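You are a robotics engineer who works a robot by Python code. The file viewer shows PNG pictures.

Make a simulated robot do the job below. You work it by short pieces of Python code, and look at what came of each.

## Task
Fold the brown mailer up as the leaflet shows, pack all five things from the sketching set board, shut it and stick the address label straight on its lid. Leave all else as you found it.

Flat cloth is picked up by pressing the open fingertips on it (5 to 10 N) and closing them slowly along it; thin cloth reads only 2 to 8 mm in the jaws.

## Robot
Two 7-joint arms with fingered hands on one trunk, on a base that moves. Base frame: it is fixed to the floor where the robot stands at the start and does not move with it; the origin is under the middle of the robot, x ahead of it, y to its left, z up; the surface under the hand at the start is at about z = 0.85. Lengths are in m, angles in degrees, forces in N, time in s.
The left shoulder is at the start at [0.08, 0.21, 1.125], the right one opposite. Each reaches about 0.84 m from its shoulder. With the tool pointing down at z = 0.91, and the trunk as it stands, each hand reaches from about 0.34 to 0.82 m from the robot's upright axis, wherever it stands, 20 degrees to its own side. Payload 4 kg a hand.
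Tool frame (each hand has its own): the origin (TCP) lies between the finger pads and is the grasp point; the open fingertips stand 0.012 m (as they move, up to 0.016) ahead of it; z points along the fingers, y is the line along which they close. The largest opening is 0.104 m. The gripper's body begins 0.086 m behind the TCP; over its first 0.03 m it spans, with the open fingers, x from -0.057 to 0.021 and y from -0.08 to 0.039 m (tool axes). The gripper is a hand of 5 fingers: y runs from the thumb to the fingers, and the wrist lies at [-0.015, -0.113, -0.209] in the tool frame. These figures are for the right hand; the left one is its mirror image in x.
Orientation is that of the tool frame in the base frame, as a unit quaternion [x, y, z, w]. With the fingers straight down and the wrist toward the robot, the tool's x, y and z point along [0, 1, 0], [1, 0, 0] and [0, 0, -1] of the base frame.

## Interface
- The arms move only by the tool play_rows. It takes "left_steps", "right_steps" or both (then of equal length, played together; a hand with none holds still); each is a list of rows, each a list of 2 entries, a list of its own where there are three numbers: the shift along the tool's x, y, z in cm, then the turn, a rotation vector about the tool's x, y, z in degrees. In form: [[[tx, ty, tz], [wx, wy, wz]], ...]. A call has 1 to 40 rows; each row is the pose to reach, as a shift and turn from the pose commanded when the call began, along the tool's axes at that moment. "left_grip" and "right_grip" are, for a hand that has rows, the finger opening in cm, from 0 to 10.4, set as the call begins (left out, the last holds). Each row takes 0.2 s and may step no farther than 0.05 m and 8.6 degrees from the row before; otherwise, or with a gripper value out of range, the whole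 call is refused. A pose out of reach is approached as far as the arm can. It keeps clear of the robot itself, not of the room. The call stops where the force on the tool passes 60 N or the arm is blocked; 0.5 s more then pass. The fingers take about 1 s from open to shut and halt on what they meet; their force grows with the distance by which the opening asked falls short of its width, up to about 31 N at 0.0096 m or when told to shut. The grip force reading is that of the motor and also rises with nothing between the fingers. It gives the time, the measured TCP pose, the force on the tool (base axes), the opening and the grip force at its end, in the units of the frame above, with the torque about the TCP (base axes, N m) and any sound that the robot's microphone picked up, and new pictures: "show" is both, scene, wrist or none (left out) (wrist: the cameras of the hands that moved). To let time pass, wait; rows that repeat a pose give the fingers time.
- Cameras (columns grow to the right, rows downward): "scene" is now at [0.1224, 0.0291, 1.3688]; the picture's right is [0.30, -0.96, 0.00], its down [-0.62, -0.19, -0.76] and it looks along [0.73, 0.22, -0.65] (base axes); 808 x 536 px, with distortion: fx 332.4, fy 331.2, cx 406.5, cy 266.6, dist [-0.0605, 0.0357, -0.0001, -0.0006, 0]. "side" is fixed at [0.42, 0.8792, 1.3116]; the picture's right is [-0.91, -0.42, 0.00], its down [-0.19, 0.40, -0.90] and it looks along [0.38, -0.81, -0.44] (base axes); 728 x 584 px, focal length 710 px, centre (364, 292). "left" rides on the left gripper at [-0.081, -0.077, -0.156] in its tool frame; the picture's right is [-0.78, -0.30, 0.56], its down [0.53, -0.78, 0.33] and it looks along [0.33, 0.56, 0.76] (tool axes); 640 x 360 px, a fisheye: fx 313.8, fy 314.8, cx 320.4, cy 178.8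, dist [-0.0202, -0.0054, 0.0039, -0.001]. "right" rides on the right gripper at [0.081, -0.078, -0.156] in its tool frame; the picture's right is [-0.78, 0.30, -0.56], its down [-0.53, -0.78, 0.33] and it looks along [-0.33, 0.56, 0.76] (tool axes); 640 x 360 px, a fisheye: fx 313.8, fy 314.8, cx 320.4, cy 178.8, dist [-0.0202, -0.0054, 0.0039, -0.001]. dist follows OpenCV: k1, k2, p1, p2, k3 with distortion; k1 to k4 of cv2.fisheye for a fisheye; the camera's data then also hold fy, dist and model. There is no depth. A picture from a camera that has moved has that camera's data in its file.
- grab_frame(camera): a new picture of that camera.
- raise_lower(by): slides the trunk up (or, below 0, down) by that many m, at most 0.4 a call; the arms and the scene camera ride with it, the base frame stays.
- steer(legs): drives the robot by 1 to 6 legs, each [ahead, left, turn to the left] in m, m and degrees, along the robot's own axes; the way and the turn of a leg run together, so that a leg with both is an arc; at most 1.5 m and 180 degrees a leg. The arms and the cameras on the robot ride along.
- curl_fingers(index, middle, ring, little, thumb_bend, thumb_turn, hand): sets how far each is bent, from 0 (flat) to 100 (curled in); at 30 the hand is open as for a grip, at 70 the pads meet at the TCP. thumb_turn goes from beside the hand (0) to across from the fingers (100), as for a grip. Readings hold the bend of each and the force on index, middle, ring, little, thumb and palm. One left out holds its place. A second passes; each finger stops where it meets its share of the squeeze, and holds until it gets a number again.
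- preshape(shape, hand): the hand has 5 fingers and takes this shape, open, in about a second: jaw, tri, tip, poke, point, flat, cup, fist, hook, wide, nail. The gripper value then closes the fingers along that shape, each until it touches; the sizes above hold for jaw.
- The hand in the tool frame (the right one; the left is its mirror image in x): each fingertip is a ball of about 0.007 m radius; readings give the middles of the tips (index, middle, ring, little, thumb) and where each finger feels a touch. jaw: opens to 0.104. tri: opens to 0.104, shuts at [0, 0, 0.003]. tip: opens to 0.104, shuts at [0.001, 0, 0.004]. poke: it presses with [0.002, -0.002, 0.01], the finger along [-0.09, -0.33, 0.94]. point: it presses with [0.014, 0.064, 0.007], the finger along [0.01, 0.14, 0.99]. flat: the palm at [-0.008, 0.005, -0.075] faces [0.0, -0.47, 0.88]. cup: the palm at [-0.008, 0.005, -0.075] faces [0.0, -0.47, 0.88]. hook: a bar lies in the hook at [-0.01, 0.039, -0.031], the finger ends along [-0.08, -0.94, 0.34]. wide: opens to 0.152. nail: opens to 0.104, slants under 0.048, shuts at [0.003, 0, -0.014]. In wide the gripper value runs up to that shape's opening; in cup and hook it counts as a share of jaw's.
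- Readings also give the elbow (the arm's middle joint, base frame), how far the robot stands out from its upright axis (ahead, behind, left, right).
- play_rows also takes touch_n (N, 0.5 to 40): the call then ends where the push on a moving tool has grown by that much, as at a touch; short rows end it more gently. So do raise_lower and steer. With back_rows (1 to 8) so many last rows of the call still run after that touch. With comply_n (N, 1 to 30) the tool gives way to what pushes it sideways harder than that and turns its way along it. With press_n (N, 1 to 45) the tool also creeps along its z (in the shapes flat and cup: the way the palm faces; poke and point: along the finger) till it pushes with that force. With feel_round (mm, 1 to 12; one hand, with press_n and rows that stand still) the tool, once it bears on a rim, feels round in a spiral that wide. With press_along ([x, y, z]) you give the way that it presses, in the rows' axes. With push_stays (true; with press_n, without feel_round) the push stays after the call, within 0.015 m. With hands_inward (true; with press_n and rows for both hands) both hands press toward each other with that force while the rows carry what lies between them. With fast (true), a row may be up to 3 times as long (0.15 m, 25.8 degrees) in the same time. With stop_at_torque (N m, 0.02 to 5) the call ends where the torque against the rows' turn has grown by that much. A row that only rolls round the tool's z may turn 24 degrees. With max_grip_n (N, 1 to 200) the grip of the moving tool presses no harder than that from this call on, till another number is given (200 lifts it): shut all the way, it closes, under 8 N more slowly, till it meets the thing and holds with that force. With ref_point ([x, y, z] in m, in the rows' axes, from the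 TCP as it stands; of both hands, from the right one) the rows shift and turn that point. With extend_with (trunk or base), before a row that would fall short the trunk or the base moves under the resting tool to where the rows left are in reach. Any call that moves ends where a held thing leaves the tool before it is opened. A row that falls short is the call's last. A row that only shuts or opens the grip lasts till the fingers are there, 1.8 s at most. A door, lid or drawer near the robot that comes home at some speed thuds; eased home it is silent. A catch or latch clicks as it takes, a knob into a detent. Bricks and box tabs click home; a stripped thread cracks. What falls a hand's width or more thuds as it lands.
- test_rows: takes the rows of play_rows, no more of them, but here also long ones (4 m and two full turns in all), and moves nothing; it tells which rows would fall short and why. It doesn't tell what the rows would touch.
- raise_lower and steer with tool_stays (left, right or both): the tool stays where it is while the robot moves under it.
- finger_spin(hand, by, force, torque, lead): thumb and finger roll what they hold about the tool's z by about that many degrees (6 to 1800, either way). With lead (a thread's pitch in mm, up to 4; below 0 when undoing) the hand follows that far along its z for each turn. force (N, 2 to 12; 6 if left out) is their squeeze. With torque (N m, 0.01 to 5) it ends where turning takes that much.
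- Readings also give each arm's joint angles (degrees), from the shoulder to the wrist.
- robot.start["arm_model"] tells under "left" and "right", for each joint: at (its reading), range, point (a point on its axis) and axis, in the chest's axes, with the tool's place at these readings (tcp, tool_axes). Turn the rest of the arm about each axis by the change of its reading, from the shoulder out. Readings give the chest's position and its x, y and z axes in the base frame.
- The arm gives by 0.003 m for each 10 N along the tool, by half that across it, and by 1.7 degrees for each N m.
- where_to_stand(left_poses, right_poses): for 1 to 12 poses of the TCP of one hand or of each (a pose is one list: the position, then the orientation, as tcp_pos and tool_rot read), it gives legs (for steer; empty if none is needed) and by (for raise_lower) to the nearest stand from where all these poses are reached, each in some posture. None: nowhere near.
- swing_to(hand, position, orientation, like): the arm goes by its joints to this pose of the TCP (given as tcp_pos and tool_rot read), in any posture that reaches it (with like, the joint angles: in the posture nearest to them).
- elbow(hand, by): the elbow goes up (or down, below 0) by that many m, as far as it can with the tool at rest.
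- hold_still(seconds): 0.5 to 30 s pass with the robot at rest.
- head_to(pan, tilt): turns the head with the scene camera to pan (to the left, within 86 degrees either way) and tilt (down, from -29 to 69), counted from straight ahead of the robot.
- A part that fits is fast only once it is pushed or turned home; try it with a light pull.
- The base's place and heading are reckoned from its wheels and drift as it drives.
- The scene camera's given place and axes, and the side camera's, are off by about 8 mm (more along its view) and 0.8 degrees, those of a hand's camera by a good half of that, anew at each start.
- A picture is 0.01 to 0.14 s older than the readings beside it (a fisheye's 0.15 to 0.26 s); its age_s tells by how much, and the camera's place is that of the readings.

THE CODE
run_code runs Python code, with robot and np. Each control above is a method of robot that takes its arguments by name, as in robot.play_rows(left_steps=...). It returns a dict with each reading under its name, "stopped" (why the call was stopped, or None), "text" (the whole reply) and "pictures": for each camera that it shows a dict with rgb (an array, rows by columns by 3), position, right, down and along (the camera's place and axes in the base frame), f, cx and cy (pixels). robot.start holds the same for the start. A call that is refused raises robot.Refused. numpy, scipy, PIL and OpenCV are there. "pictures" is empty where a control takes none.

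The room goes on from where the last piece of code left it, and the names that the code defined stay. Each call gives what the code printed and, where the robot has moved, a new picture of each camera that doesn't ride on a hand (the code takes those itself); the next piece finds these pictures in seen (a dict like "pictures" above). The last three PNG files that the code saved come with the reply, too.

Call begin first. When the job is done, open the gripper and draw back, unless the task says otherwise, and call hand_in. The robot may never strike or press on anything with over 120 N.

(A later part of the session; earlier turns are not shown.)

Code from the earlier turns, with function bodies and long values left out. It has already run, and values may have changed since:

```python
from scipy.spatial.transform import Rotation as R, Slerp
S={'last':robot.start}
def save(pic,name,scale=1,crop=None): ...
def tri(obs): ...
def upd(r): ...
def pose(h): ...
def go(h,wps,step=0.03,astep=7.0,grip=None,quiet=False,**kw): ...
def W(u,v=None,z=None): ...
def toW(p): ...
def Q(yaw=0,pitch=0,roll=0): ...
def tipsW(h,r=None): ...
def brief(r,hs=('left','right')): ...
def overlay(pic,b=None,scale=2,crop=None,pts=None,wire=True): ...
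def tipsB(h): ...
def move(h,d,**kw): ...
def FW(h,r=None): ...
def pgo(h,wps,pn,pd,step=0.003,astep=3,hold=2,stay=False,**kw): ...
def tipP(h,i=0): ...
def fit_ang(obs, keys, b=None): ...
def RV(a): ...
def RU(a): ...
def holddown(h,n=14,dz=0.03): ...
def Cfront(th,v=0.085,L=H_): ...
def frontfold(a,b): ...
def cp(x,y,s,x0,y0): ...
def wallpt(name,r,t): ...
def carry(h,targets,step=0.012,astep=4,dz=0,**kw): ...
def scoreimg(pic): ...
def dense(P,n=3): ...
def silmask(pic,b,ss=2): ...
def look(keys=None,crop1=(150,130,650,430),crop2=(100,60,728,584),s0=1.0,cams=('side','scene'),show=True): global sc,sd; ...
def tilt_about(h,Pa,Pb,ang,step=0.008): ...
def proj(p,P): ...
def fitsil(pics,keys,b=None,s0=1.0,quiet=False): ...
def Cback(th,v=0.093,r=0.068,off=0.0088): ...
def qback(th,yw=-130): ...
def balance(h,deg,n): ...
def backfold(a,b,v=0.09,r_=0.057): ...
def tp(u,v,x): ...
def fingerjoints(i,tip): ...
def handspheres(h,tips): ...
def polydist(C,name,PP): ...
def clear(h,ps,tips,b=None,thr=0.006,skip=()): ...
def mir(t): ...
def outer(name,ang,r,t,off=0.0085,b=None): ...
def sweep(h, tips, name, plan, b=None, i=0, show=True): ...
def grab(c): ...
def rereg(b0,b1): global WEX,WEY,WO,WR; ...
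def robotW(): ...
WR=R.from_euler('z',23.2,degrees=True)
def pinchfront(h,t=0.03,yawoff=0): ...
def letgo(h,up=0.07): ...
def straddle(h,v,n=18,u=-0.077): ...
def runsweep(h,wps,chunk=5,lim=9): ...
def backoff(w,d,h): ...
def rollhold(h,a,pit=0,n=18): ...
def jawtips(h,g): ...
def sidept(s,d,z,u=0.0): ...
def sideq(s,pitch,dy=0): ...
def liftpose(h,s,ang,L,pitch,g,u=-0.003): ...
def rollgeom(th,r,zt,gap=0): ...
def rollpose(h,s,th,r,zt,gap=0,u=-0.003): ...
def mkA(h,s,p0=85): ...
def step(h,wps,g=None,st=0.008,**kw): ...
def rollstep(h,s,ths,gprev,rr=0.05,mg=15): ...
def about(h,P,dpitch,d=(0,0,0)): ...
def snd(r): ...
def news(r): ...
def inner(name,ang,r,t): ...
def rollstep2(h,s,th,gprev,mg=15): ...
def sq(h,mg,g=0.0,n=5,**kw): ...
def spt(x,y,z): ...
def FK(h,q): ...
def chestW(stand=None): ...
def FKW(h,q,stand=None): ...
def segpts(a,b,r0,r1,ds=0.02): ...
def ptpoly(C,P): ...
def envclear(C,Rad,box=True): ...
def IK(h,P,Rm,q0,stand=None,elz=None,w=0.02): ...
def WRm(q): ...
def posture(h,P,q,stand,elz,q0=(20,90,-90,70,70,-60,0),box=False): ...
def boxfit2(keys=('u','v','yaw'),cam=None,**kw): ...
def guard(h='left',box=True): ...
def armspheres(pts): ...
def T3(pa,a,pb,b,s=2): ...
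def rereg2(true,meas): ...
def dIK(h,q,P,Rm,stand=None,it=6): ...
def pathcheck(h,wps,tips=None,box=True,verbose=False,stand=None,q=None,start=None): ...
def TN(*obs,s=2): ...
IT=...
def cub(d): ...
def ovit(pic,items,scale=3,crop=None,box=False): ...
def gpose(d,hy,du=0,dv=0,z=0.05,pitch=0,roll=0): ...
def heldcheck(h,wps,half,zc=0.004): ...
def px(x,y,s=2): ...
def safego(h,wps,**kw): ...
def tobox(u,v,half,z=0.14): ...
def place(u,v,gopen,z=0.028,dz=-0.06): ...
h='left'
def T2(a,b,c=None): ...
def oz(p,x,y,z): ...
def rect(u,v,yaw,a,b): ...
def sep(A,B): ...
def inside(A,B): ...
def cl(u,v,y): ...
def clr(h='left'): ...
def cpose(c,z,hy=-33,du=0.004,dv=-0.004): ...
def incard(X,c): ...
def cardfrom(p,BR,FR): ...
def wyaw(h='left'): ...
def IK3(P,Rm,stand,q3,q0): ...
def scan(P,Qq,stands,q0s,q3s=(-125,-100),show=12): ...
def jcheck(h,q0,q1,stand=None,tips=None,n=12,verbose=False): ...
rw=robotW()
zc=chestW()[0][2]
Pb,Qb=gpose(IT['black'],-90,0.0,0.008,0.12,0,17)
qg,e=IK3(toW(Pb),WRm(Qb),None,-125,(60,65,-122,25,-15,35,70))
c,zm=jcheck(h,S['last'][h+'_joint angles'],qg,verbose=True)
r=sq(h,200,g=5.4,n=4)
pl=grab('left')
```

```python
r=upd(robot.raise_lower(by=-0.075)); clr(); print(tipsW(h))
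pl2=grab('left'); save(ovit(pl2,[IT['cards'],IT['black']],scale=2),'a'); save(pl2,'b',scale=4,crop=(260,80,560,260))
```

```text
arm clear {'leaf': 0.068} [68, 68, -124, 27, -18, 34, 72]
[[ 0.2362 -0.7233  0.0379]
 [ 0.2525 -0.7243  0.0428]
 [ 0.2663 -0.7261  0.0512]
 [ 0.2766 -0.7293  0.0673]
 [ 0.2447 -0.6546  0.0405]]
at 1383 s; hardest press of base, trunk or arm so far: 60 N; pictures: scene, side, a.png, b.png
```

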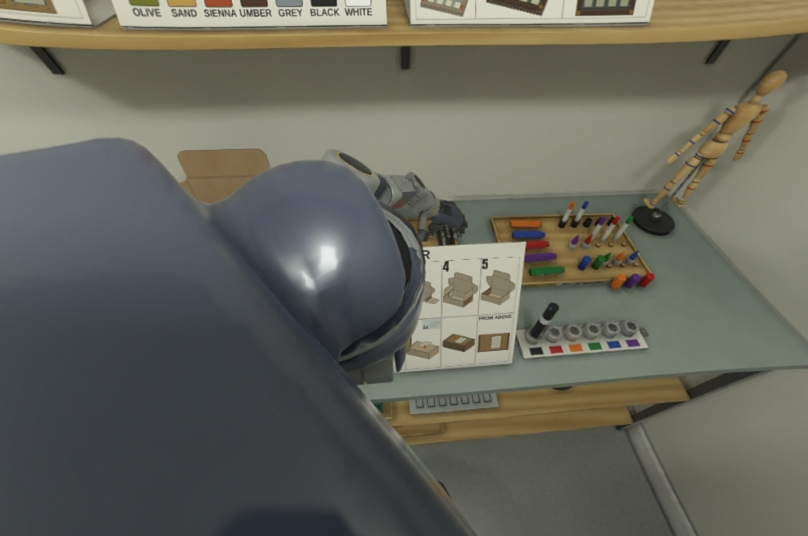

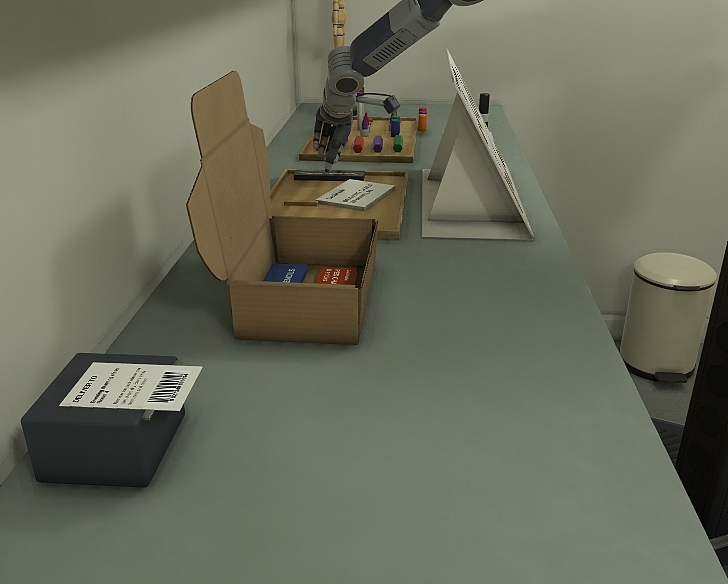

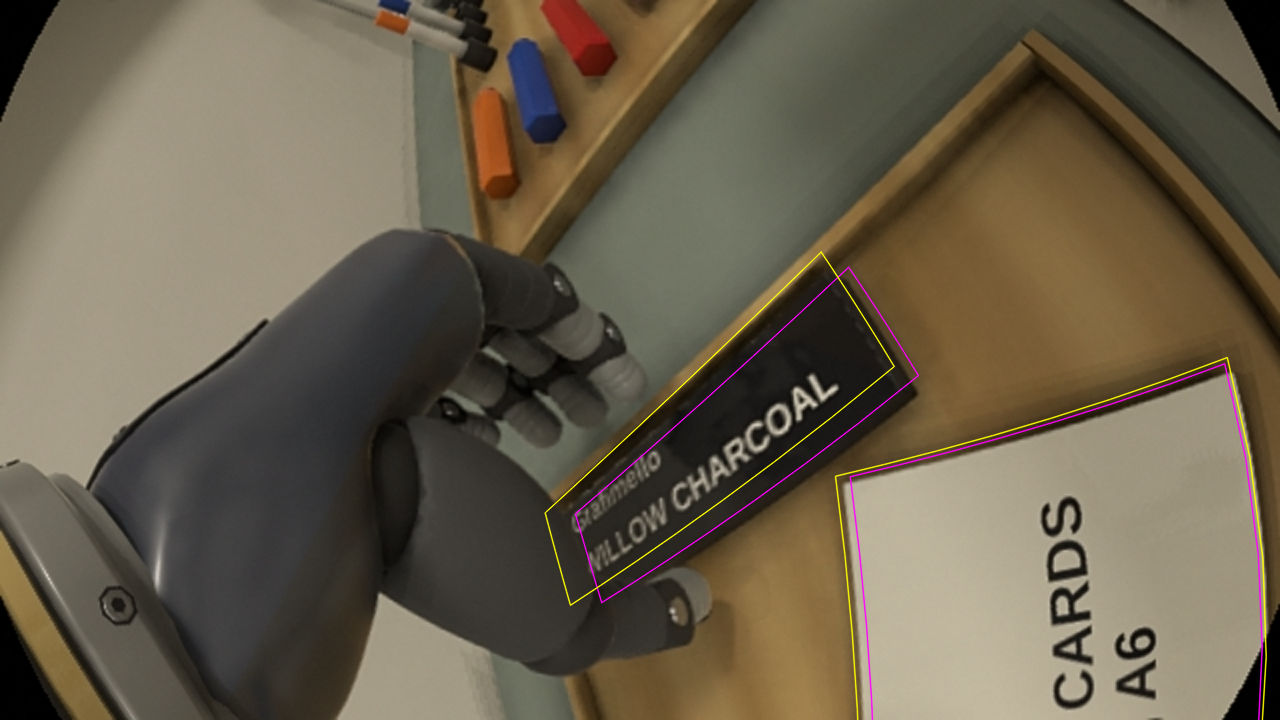

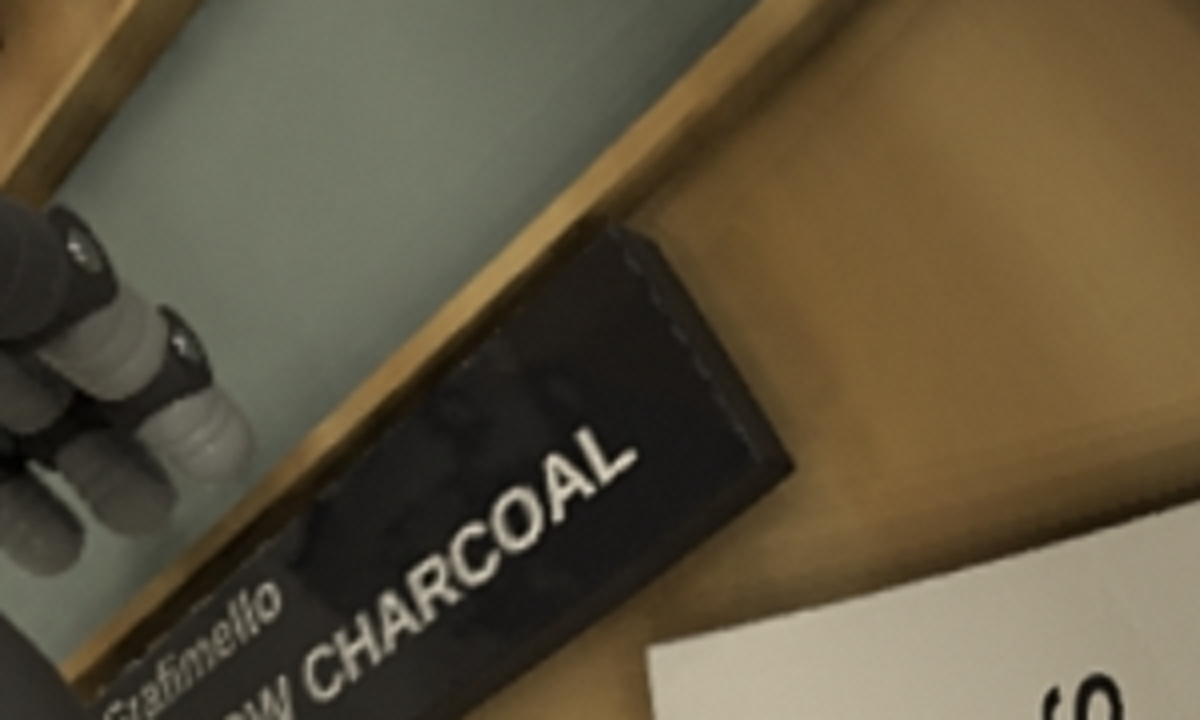

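```python
f=lambda x,y:(2*(260+x/4),2*(80+y/4))
print('FL bottom',oz(pl2,*f(793,467),0.009),'FR bottom',oz(pl2,*f(657,245),0.009))
for z in (0.02,0.023,0.026): print(z,'FL top',oz(pl2,*f(762,464),z),'FR top',oz(pl2,*f(615,222),z),'R edge',oz(pl2,*f(300,510),z),oz(pl2,*f(130,665),z))
print('rim outer',oz(pl2,*f(330,412),0.018),'rim inner',oz(pl2,*f(340,440),0.018),'corner',oz(pl2,1032,30,0.018),oz(pl,1087,149,0.018))
print('card',oz(pl2,843,482,0.017),oz(pl2,1226,374,0.017))
print(toW(tri([(pl,1087/2,149/2),(pl2,1032/2,30/2)])[0]),toW(tri([(pl,943/2,483/2),(pl2,843/2,482/2)])[0]))
```

```text
FL bottom [ 0.1709 -0.6694] FR bottom [ 0.1683 -0.709 ]
0.02 FL top [ 0.1711 -0.6682] FR top [ 0.1684 -0.7096] R edge [ 0.2395 -0.7144] [ 0.292  -0.7171]
0.023 FL top [ 0.1702 -0.667 ] FR top [ 0.1676 -0.7075] R edge [ 0.2372 -0.7122] [ 0.2886 -0.7148]
0.026 FL top [ 0.1693 -0.6658] FR top [ 0.1667 -0.7054] R edge [ 0.2349 -0.71  ] [ 0.2852 -0.7126]
rim outer [ 0.2269 -0.7255] rim inner [ 0.2276 -0.72  ] corner [ 0.0766 -0.7142] [ 0.0761 -0.7156]
card [ 0.1987 -0.6608] [ 0.1063 -0.6188]
[ 0.0748 -0.718   0.0128] [ 0.2012 -0.6631  0.0113]
at 1383 s; hardest press of base, trunk or arm so far: 60 N; pictures: none, as the robot has not moved
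```

```python
move(h,[0.001,0.0035,0],step=0.002,quiet=True); clr()
r=upd(robot.raise_lower(by=-0.018,touch_n=1.2)); print(r['stopped'],tipsW(h)[[0,1,4]],r.get('left_touch'),FW(h)); c=clr()
pl2=grab('left'); save(pl2,'b',scale=4,crop=(260,80,560,320))
```

```text
arm clear {'leaf': 0.068} [68, 68, -124, 27, -18, 34, 72]
None [[ 0.236  -0.7198  0.0218]
 [ 0.2523 -0.7208  0.0267]
 [ 0.2445 -0.6511  0.0244]] None [ 0.27 -0.12  0.6 ]
arm clear {'leaf': 0.053} [68, 68, -124, 27, -18, 34, 72]
at 1386 s; hardest press of base, trunk or arm so far: 60 N; pictures: scene, side, b.png
```

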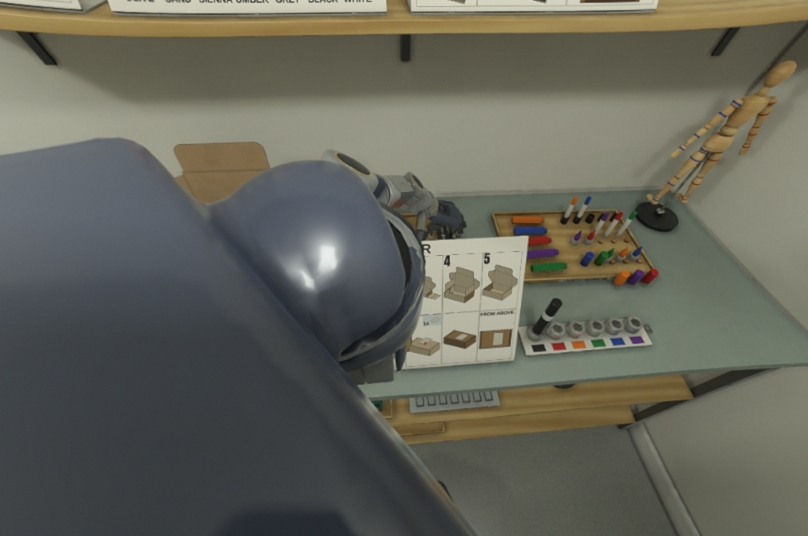

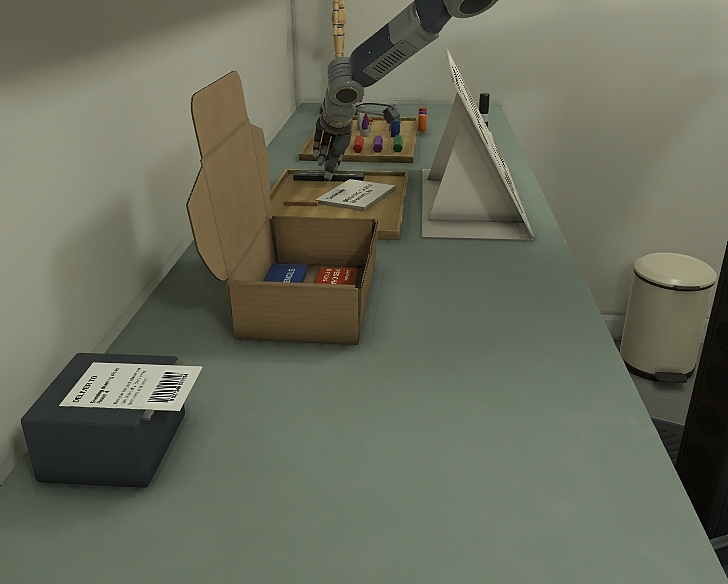

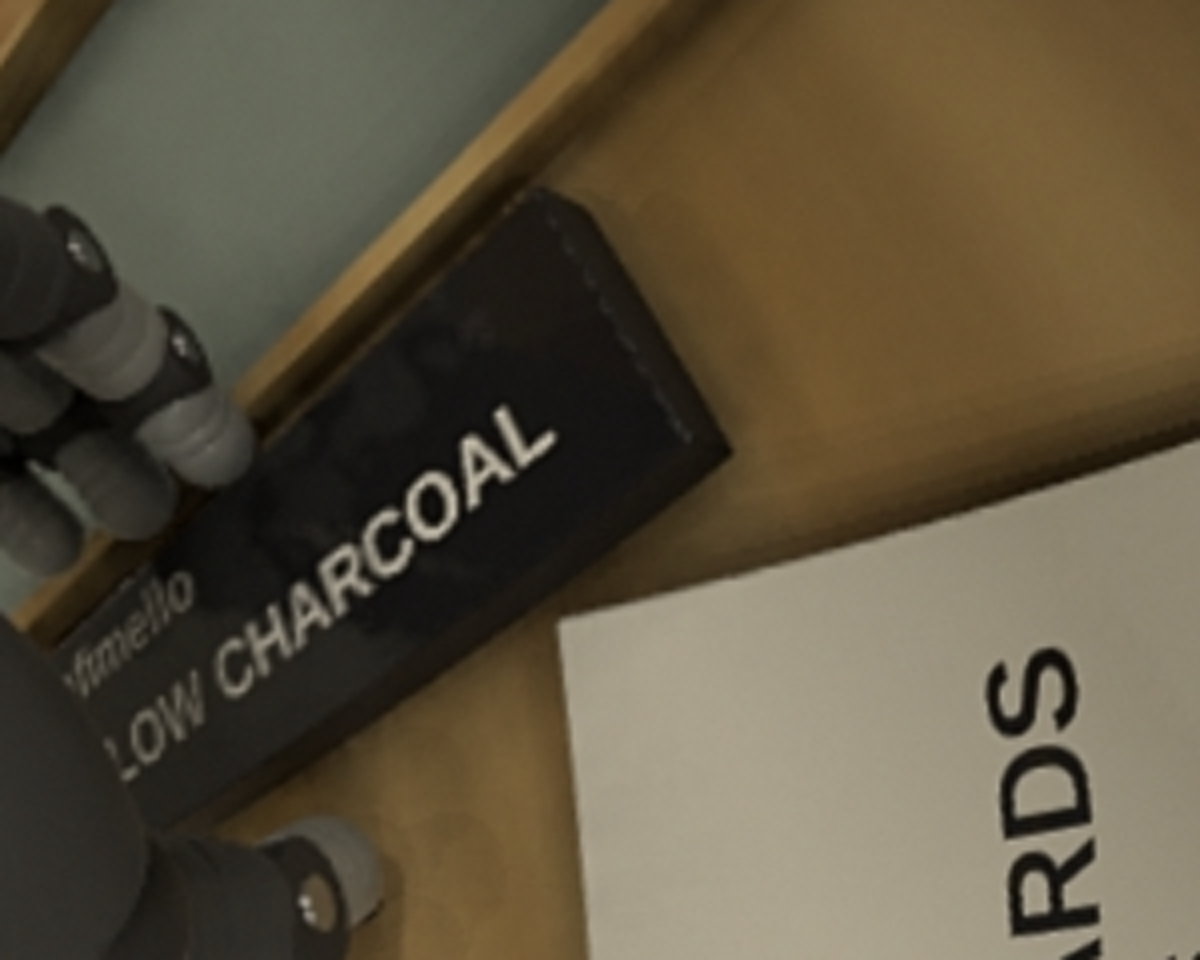

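```python
r=move(h,[0.0005,0.006,0],step=0.002,quiet=True); print(r[h+'_finger forces']); assert clr()>0.03
r=upd(robot.raise_lower(by=-0.008,touch_n=1.2)); print(r['stopped'],tipsW(h)[[0,1,4]],r.get('left_touch'),FW(h)); c=clr()
pl2=grab('left'); save(pl2,'b',scale=4,crop=(260,80,560,320))
```

```text
[0.2, 0.0, 0.0, 0.0, 0.0, 0.1]
arm clear {'leaf': 0.053} [69, 68, -124, 27, -18, 34, 71]
the force on the tool changed by as much as was asked; the commanded pose is now the measured one [[ 0.2368 -0.7146  0.0146]
 [ 0.2534 -0.7156  0.0204]
 [ 0.2457 -0.646   0.018 ]] [[-0.0095, 0.0365, 0.0119], None, None, None, None] [-0.24 -0.55  1.2 ]
arm clear {'leaf': 0.049} [69, 68, -124, 28, -18, 34, 71]
at 1389 s; hardest press of base, trunk or arm so far: 60 N; pictures: scene, side, b.png
```

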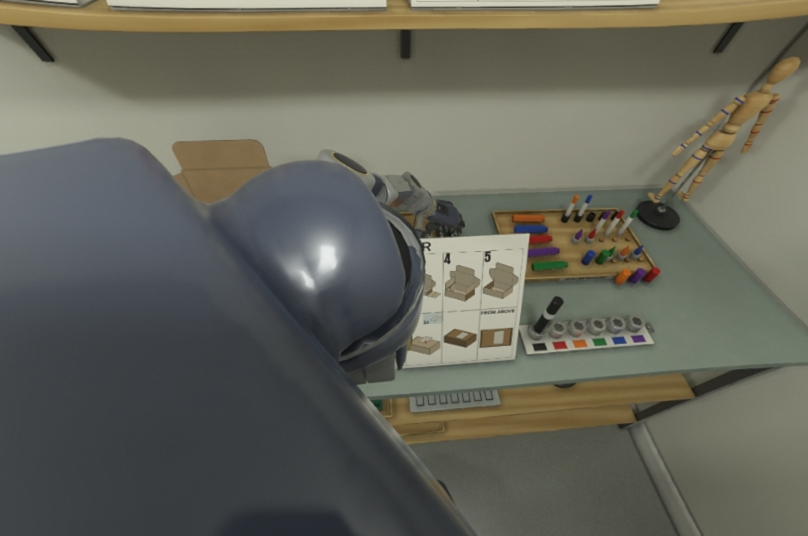

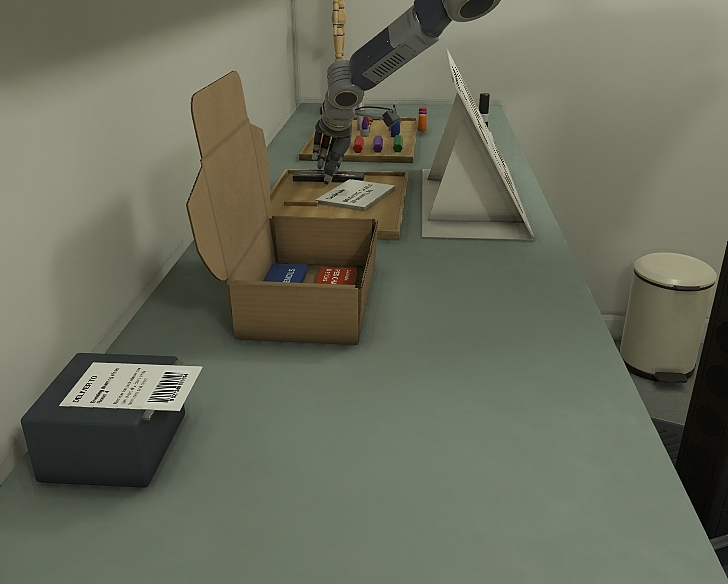

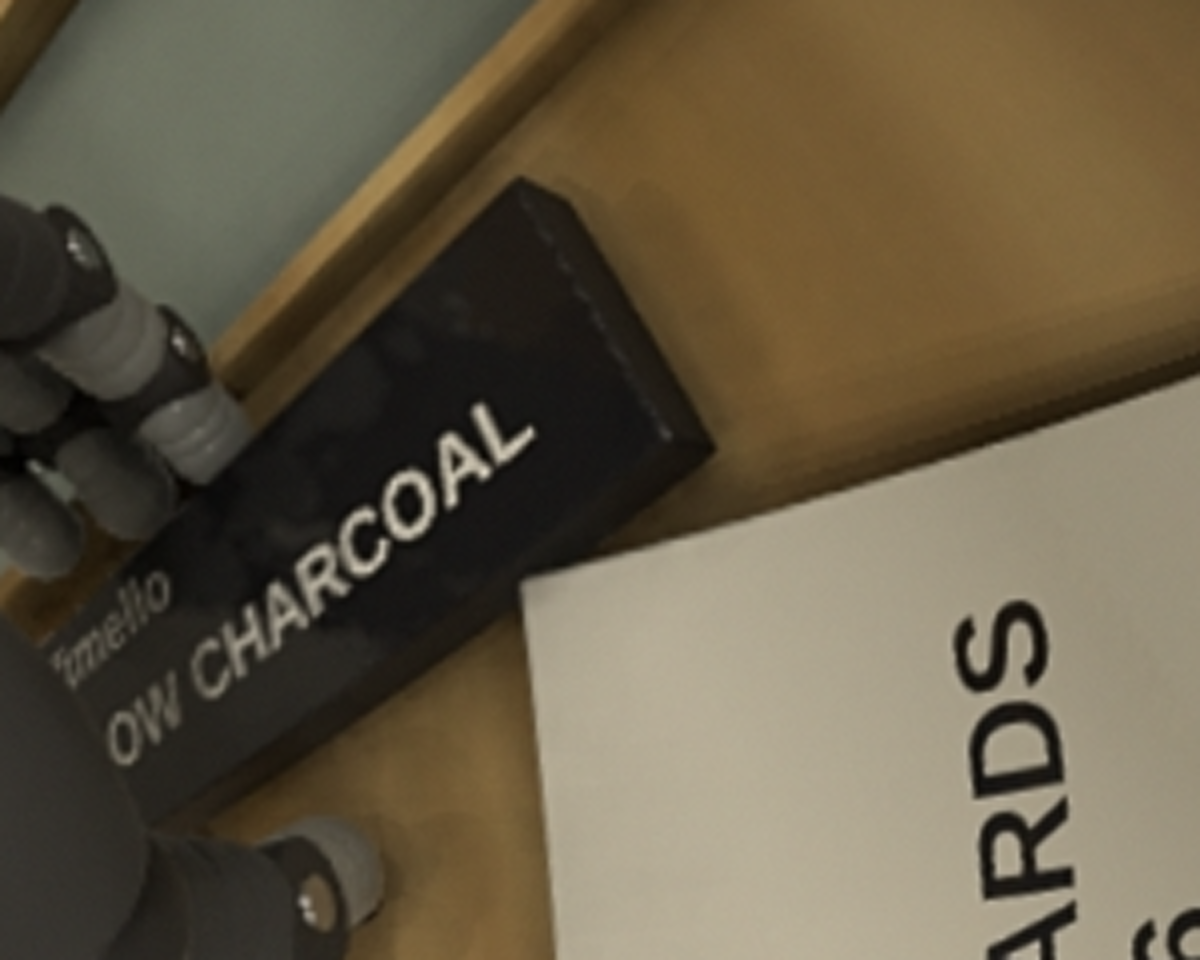

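```python
p,q=pose(h); T=np.array(S['last'][h+'_fingertips']); Pi=p+q.apply(T[0])
q2=gpose(IT['black'],-90,0,0,0,2.3,17)[1]; p2=Pi-q2.apply(T[0])+WR.apply([0,0,0.0008])
go(h,[(p2,q2)],step=0.002,astep=1,quiet=True); print(tipsW(h)[[0,1,4]],FW(h)); assert clr()>0.03
sq(h,6,g=4.7,n=3); move(h,[0,-0.003,0],quiet=True)
r=sq(h,12,g=2.0,n=8); print(tipsW(h)[[0,1,4]],r.get('left_touch')); clr()
pl2=grab('left'); save(pl2,'b',scale=4,crop=(260,80,560,320))
```

```text
[[ 0.237  -0.7133  0.0163]
 [ 0.2537 -0.7143  0.0219]
 [ 0.2466 -0.6447  0.0171]] [0.  0.  1.5]
arm clear {'leaf': 0.044} [69, 66, -122, 26, -17, 37, 68]
6 0.0476 0.062 [0.0, 0.0, 0.0, 0.0, 0.8, 0.1] [ 0.16 -0.09  0.71] None
12 0.0369 0.0504 [6.7, 3.3, 0.0, 0.1, 9.7, 0.1] [ 0.09 -0.18  0.22] None
[[ 0.2375 -0.7096  0.0189]
 [ 0.2534 -0.7085  0.0247]
 [ 0.2465 -0.6577  0.0192]] [[-0.0061, 0.0222, 0.0044], [0.0106, 0.0209, 0.007], None, None, [0.0003, -0.0198, 0.0028]]
arm clear {'leaf': 0.044} [69, 66, -121, 25, -17, 37, 68]
at 1394 s; hardest press of base, trunk or arm so far: 60 N; pictures: scene, side, b.png
```

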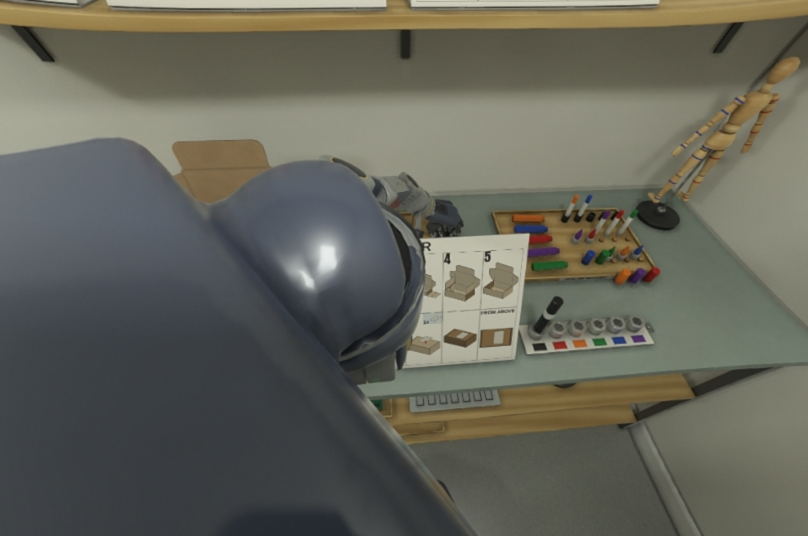

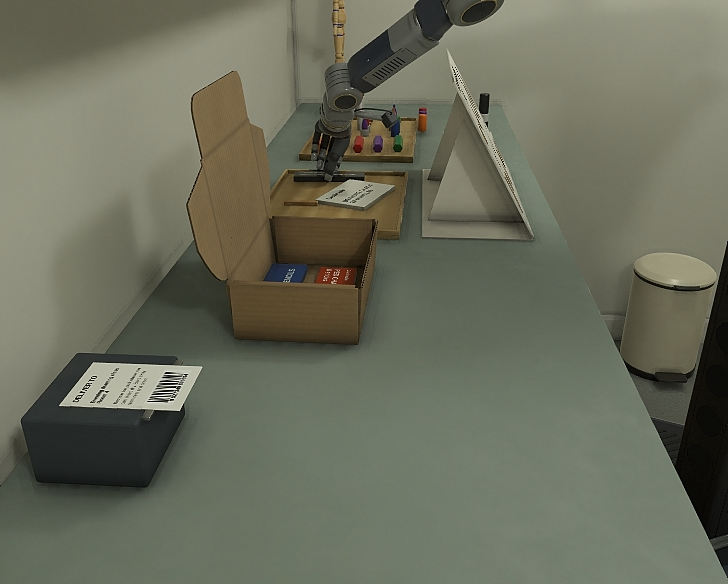

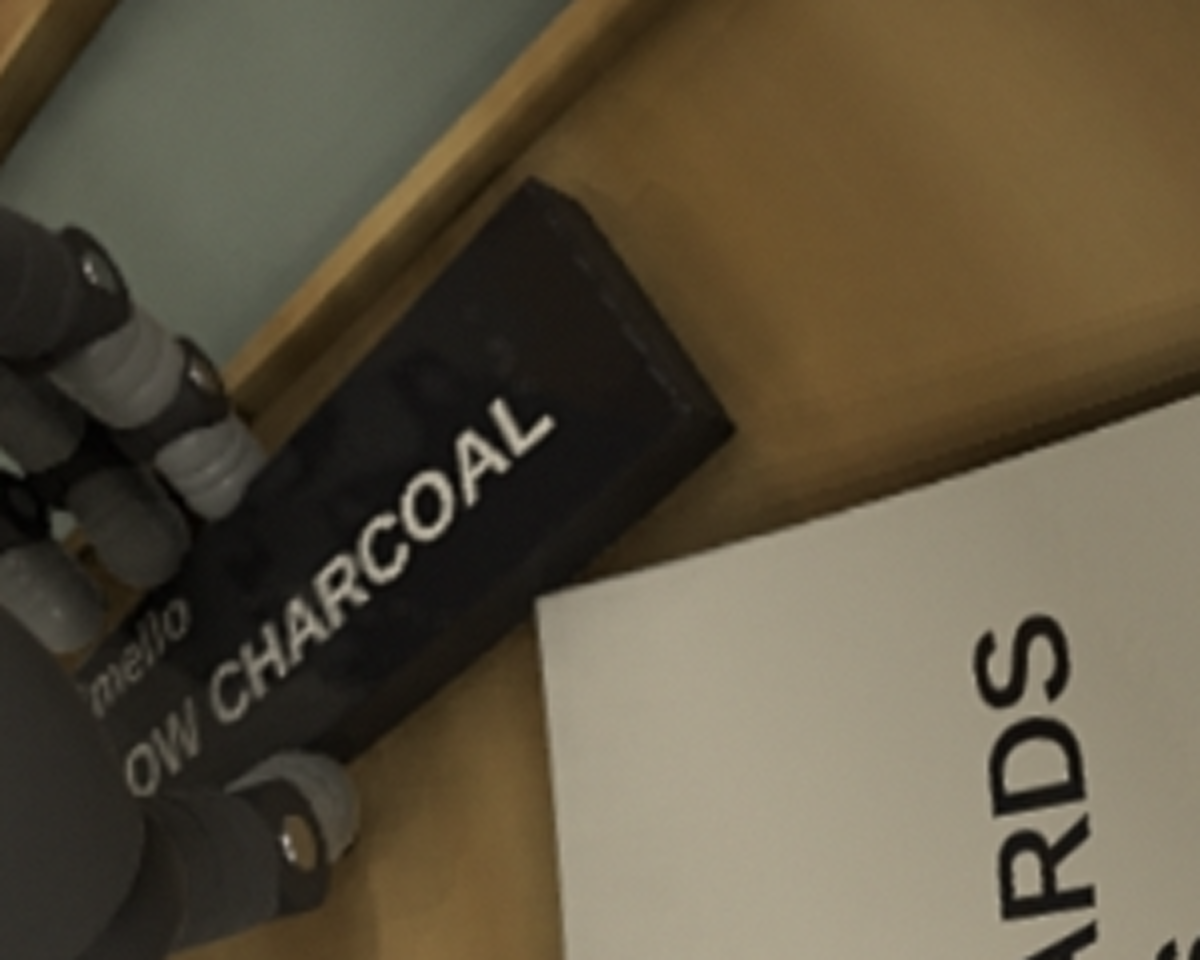

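```python
sq(h,12,g=4.5,n=4); print(tipsW(h)[[0,1,4]])
r=upd(robot.raise_lower(by=-0.005,touch_n=1.0)); print(r['stopped'],tipsW(h)[[0,1,4]],r.get('left_touch'),FW(h)); assert clr()>0.03
r=sq(h,12,g=2.0,n=8); print(tipsW(h)[[0,1,4]],r.get('left_touch')); clr()
r=upd(robot.raise_lower(by=0.02)); print(r['stopped'],r[h+'_finger forces'],r.get('left_touch'),FW(h))
pl2=grab('left'); save(pl2,'b',scale=2)
```

```text
12 0.0448 0.0605 [0.0, 0.1, 0.0, 0.1, 0.1, 0.0] [0.04 0.07 0.18] None
[[ 0.238  -0.7126  0.0189]
 [ 0.2535 -0.7137  0.0236]
 [ 0.2465 -0.6527  0.02  ]]
the force on the tool changed by as much as was asked; the commanded pose is now the measured one [[ 0.2394 -0.713   0.0168]
 [ 0.2548 -0.7141  0.0215]
 [ 0.2478 -0.6523  0.0166]] [None, None, None, None, [-0.003, -0.0356, 0.0123]] [ 1.18 -0.31  1.  ]
arm clear {'leaf': 0.043} [69, 66, -121, 24, -17, 37, 68]
12 0.0364 0.05 [5.8, 2.7, 0.0, 0.1, 9.0, 0.0] [ 0.01 -0.08  1.05] None
[[ 0.2374 -0.7101  0.0166]
 [ 0.2534 -0.7092  0.0217]
 [ 0.2469 -0.6588  0.0175]] [[-0.0059, 0.0209, 0.004], [0.0109, 0.02, 0.0052], None, None, [0.0007, -0.0215, 0.0048]]
arm clear {'leaf': 0.043} [69, 66, -121, 25, -17, 37, 68]
None [5.8, 2.4, 0.0, 0.0, 8.2, 0.0] [[-0.006, 0.0211, 0.0042], [0.0107, 0.0196, 0.0059], None, None, [0.0009, -0.0211, 0.0027]] [ 0.25  0.32 -0.5 ]
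at 1399 s; hardest press of base, trunk or arm so far: 60 N; pictures: scene, side, b.png
```

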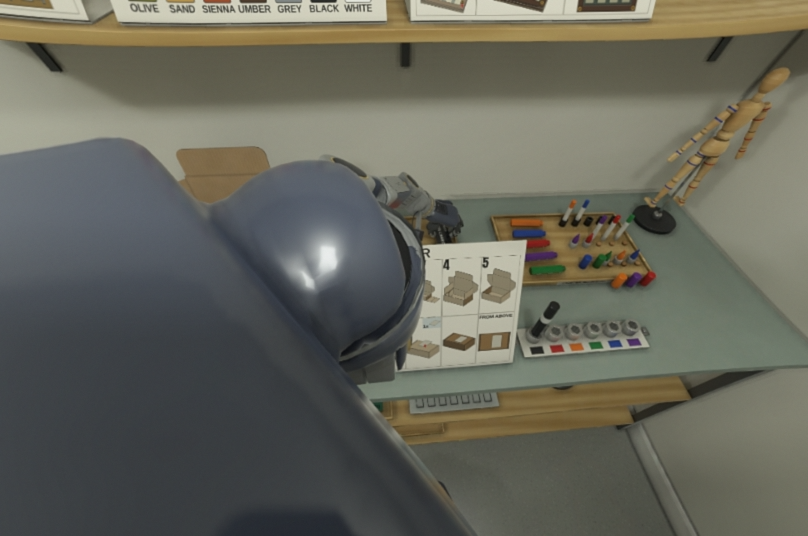

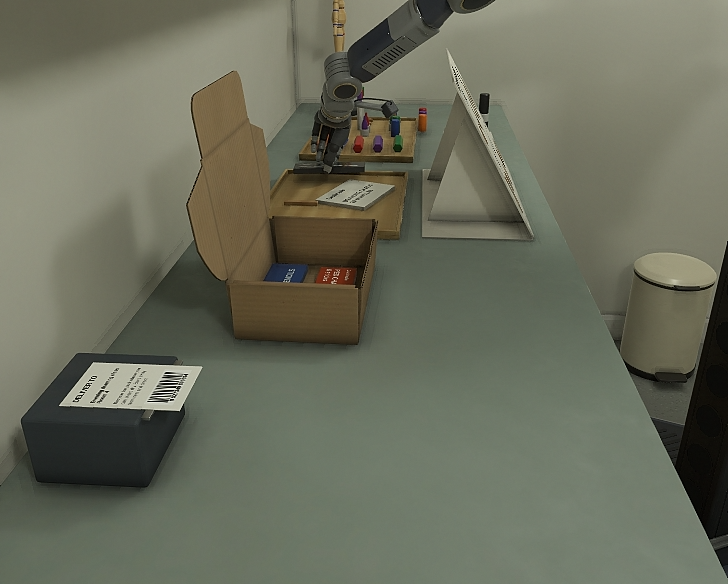

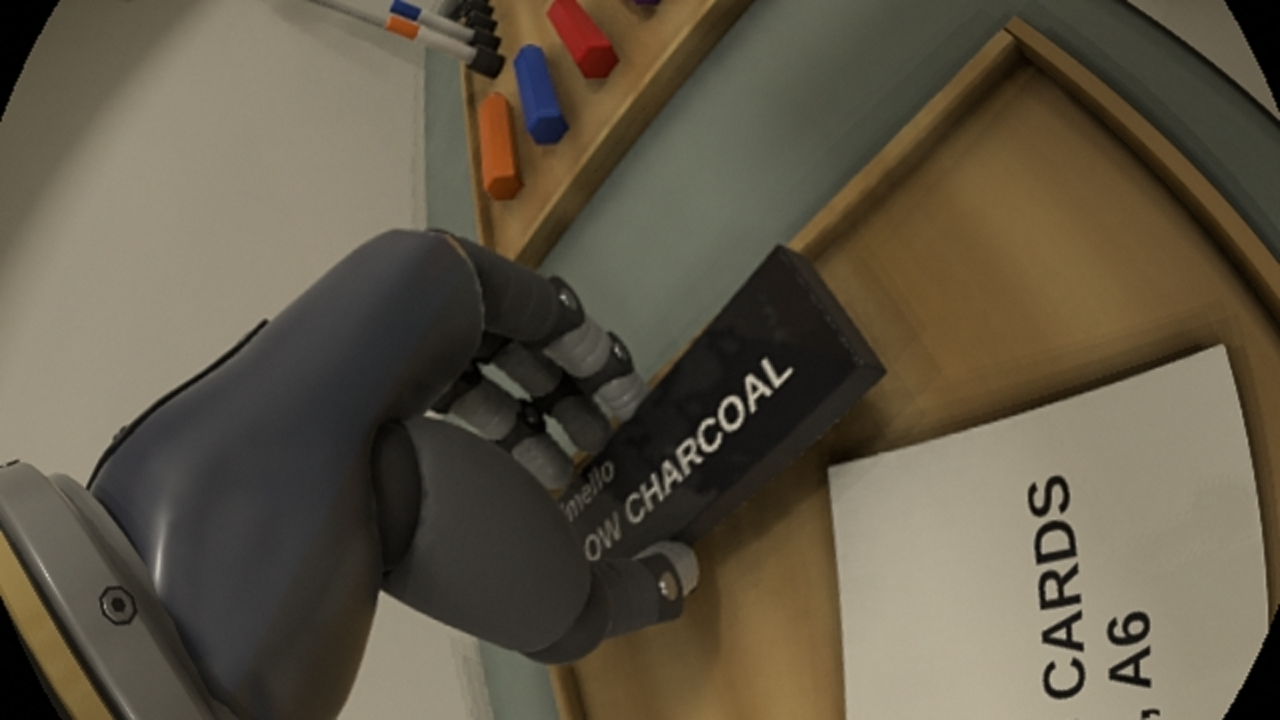

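```python
r=upd(robot.raise_lower(by=0.085)); print(chestW()[0],toW(pose(h)[0]),r[h+'_finger forces']); clr()
Pc,Qc=W(0.165,-0.62,0.19),Q(-45,2.3,17)
q0=S['last'][h+'_joint angles']
for q3 in (-118,):
    qg,e=IK3(toW(Pc),WRm(Qc),None,q3,(99,79,-118,86,67,-24,1)); print(np.round(qg),e)
jcheck(h,q0,qg)
Rh=WRm(pose(h)[1]); HB=np.array([[x,y,z] for x in(-0.075,0,0.075) for y in(-0.02,0.02) for z in(-0.012,0)])
HBt=(R.from_euler('z',-3.3,degrees=True).apply(HB))@Rh   # held box in the tool frame
up=np.array([0,0,1.])@Rh
for s in np.linspace(0,1,9):
    q=np.array(q0)*(1-s)+qg*s; pts,tcp,Rt=FKW(h,q); X=tcp+HBt@Rt.T; print(np.round(tcp,3),'tilt',round(np.degrees(np.arccos((Rt@up)[2]))),round(min(envclear(X,np.zeros(len(X))).values()),3))
rw=robotW()
for k in np.linspace(0,1,4):
    st=(rw[0],rw[1],rw[2]+25*k,chestW()[0][2]); pts,tcp,Rt=FKW(h,qg,st); X=tcp+HBt@Rt.T
    N,C,Rad=handspheres(h,S['last'][h+'_fingertips']); d=envclear(*armspheres(pts)); d2=envclear(tcp+C@Rt.T,Rad); d3=envclear(X,np.zeros(len(X)))
    print(np.round(tcp,3),{k_:round(float(min(d[k_],d2[k_],d3[k_])),3) for k_ in d})
```

```text
[-0.5063 -0.4445  0.6124] [ 0.2441 -0.6835  0.1268] [5.9, 2.5, 0.0, 0.0, 8.2, 0.0]
arm clear {} [69, 67, -122, 26, -17, 37, 68]
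[  94.   71. -118.   85.   24.  -39.   50.] 1.5931700403370996e-12
jcheck {'leaf': 0.024} zmin 0.117
[ 0.242 -0.682  0.128] tilt 0 0.135
[ 0.248 -0.694  0.139] tilt 5 0.126
[ 0.252 -0.7    0.151] tilt 9 0.121
[ 0.252 -0.698  0.162] tilt 11 0.121
[ 0.247 -0.69   0.171] tilt 12 0.127
[ 0.237 -0.678  0.178] tilt 11 0.14
[ 0.22  -0.661  0.183] tilt 9 0.144
[ 0.196 -0.642  0.186] tilt 5 0.123
[ 0.165 -0.62   0.19 ] tilt 0 0.095
[ 0.164 -0.62   0.191] {'leaf': 0.03, 'shelf': 0.179, 'brk': 0.215, 'wall': 0.227, 'box': 0.262}
[ 0.183 -0.52   0.191] {'leaf': 0.035, 'shelf': 0.174, 'brk': 0.228, 'wall': 0.222, 'box': 0.167}
[ 0.187 -0.419  0.191] {'leaf': 0.039, 'shelf': 0.178, 'brk': 0.27, 'wall': 0.232, 'box': 0.088}
[ 0.176 -0.319  0.191] {'leaf': 0.037, 'shelf': 0.191, 'brk': 0.331, 'wall': 0.251, 'box': 0.096}
at 1401 s; hardest press of base, trunk or arm so far: 60 N; pictures: scene, side
```

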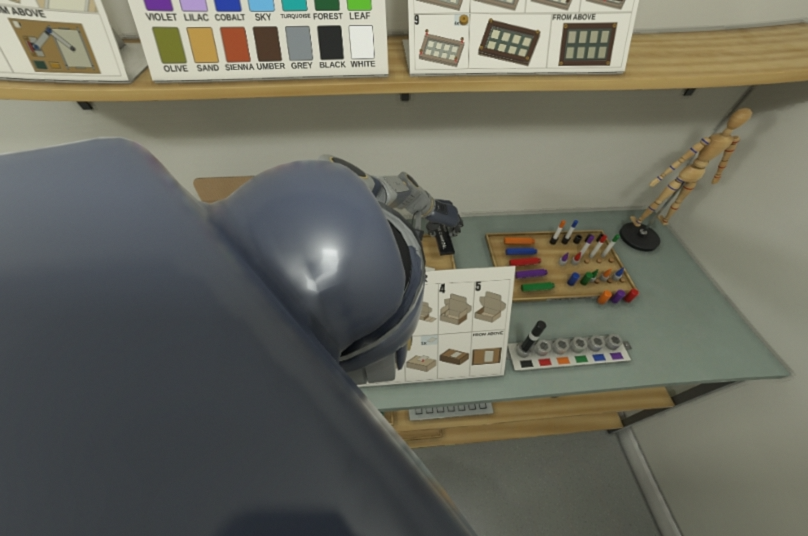

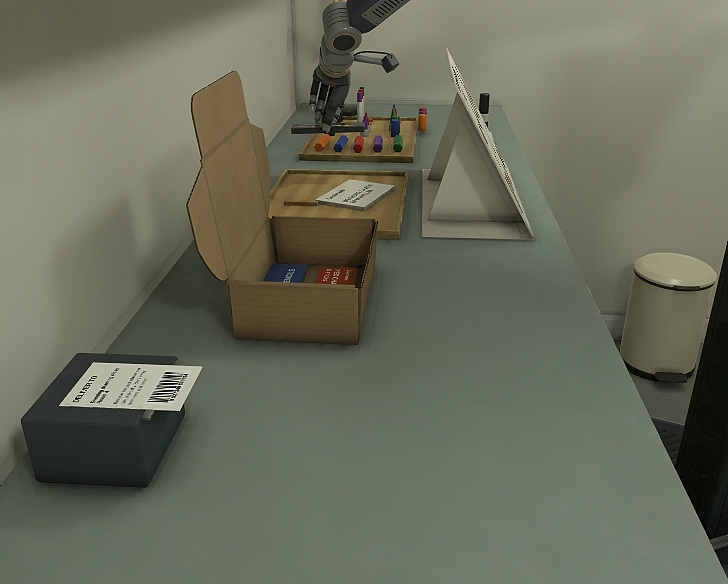

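```python
Pc,Qc=W(0.205,-0.64,0.215),Q(-45,2.3,17)
qg,e=IK3(toW(Pc),WRm(Qc),None,-120,(99,79,-118,86,67,-24,1)); print(np.round(qg),e)
c,zm=jcheck(h,q0,qg)
mm=9
for k in np.linspace(0,1,5):
    st=(rw[0],rw[1],rw[2]+25*k,chestW()[0][2]); pts,tcp,Rt=FKW(h,qg,st); X=tcp+HBt@Rt.T
    N,C,Rad=handspheres(h,S['last'][h+'_fingertips']); d=envclear(*armspheres(pts)); d2=envclear(tcp+C@Rt.T,Rad); d3=envclear(X,np.zeros(len(X)))
    dd={k_:round(float(min(d[k_],d2[k_],d3[k_])),3) for k_ in d}; mm=min(mm,min(dd.values())); print(np.round(tcp,3),dd)
assert c>0.05 and mm>0.04
r=upd(robot.swing_to(hand='left',position=Pc.tolist(),orientation=Qc.as_quat().tolist(),like=qg.tolist())); brief(r,['left']); clr()
assert np.abs(np.array(r[h+'_joint angles'])-qg).max()<12
r=upd(robot.steer(legs=[[0,0,25]])); print(r['stopped'],robotW(),chestW()[0],r[h+'_finger forces']); clr()
r=upd(robot.head_to(pan=40,tilt=52))
pl=grab('left'); save(overlay(pl,scale=2),'a')
```

```text
[  86.   80. -120.   77.   36.  -34.   50.] 5.939693181744587e-13
jcheck {'leaf': 0.067} zmin 0.117
[ 0.204 -0.64   0.216] {'leaf': 0.068, 'shelf': 0.132, 'brk': 0.167, 'wall': 0.186, 'box': 0.267}
[ 0.221 -0.561  0.216] {'leaf': 0.078, 'shelf': 0.126, 'brk': 0.171, 'wall': 0.179, 'box': 0.185}
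[ 0.23  -0.481  0.216] {'leaf': 0.085, 'shelf': 0.126, 'brk': 0.198, 'wall': 0.181, 'box': 0.111}
[ 0.229 -0.4    0.216] {'leaf': 0.087, 'shelf': 0.13, 'brk': 0.242, 'wall': 0.193, 'box': 0.044}
[ 0.221 -0.32   0.216] {'leaf': 0.084, 'shelf': 0.14, 'brk': 0.296, 'wall': 0.206, 'box': 0.055}
Traceback (most recent call last):
  File "code194", line 10, in <module>
    r=upd(robot.swing_to(hand='left',position=Pc.tolist(),orientation=Qc.as_quat().tolist(),like=qg.tolist())); brief(r,['left']); clr()
          ~~~~~~~~~~~~~~^^^^^^^^^^^^^^^^^^^^^^^^^^^^^^^^^^^^^^^^^^^^^^^^^^^^^^^^^^^^^^^^^^^^^^^^^^^^^^^^^^^^^
Refused: it found no way there; nothing moved
at 1401 s; hardest press of base, trunk or arm so far: 60 N; pictures: scene, side
```

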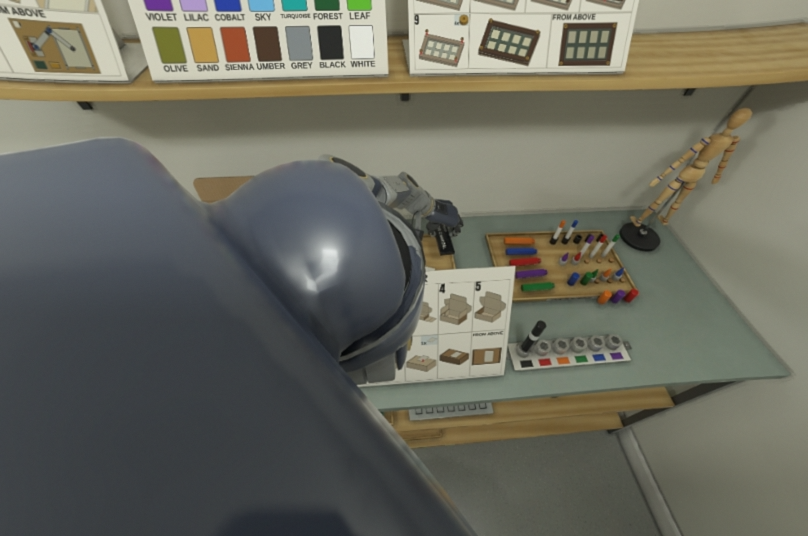

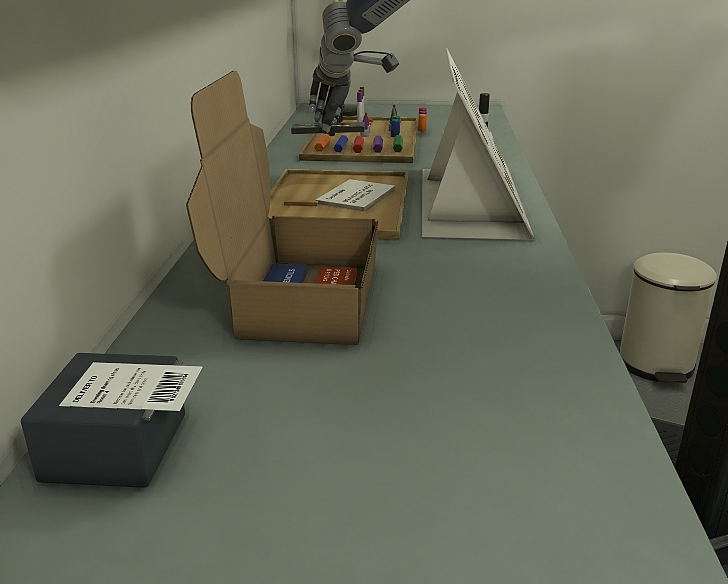

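```python
def swingq(h,q,lim=0.04):
    c,zm=jcheck(h,S['last'][h+'_joint angles'],q); assert c>lim
    pts,tcp,Rt=FKW(h,q); P=W(*tcp); Rq=WR*R.from_matrix(Rt)
    try:
        r=upd(robot.swing_to(hand=h,position=P.tolist(),orientation=Rq.as_quat().tolist(),like=np.array(q,float).tolist())); brief(r,[h]); return r
    except robot.Refused as e:
        print('refused',e); return None
q0=np.array(S['last'][h+'_joint angles'])
for s in (0.8,0.7,0.3):
    r=swingq(h,q0*(1-s)+qg*s)
    if r: print(s); break
```

```text
jcheck {'leaf': 0.073} zmin 0.117
t=1403.4 stop=None
 left: tcpW=[ 0.2471 -0.6751  0.2158] F=[0.1 0.2 0.1] w=0.0347 ff=[6.9, 1.6, 0.1, 0.0, 7.6, 0.1] q=[84, 75, -117, 68, 26, -21, 49] elW=[-0.01 -0.35  0.55]
0.8
at 1403 s; hardest press of base, trunk or arm so far: 60 N; pictures: scene, side
```

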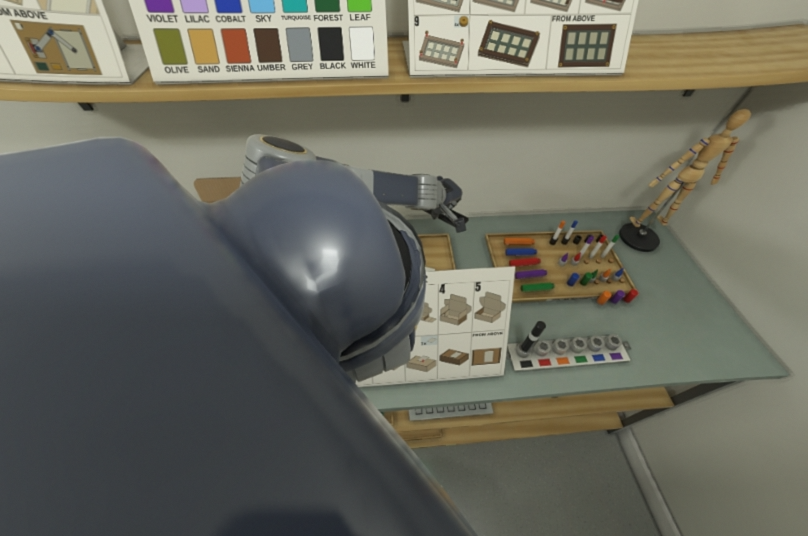

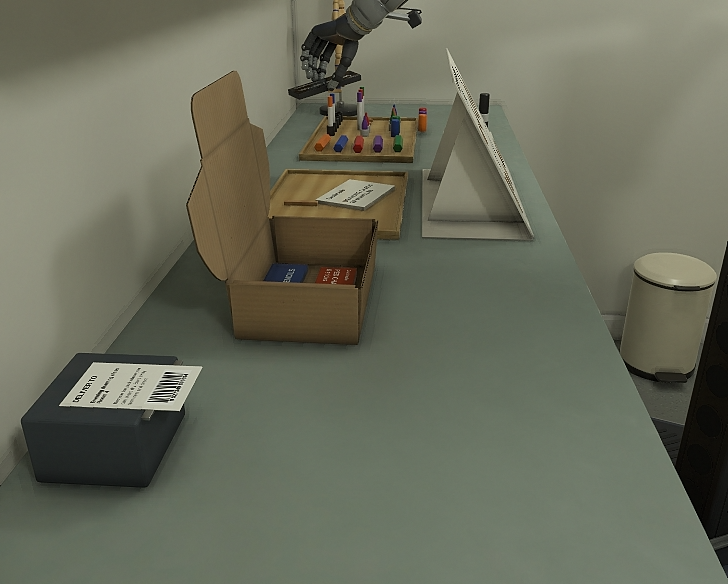

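```python
r=S['last']; print(r.get('left_touch'),r[h+'_fingertips'],r[h+'_grip_width'])
pl=grab('left'); save(pl,'a',scale=2)
ps=grab('side'); save(ps,'c',scale=6,crop=(270,0,420,120))
print(np.round(WRm(pose(h)[1])@up,3))
```

```text
[[-0.0078, 0.0218, 0.0037], [0.0092, 0.022, 0.0092], None, None, [0.0011, -0.0202, 0.0032]] [[-0.0071, 0.0259, 0.004], [0.0108, 0.0238, 0.0029], [0.027, 0.02, -0.0005], [0.0424, 0.0215, -0.0124], [0.0011, -0.0245, 0.003]] 0.0347
[-0.116  0.099  0.988]
at 1403 s; hardest press of base, trunk or arm so far: 60 N; pictures: a.png, c.png
```

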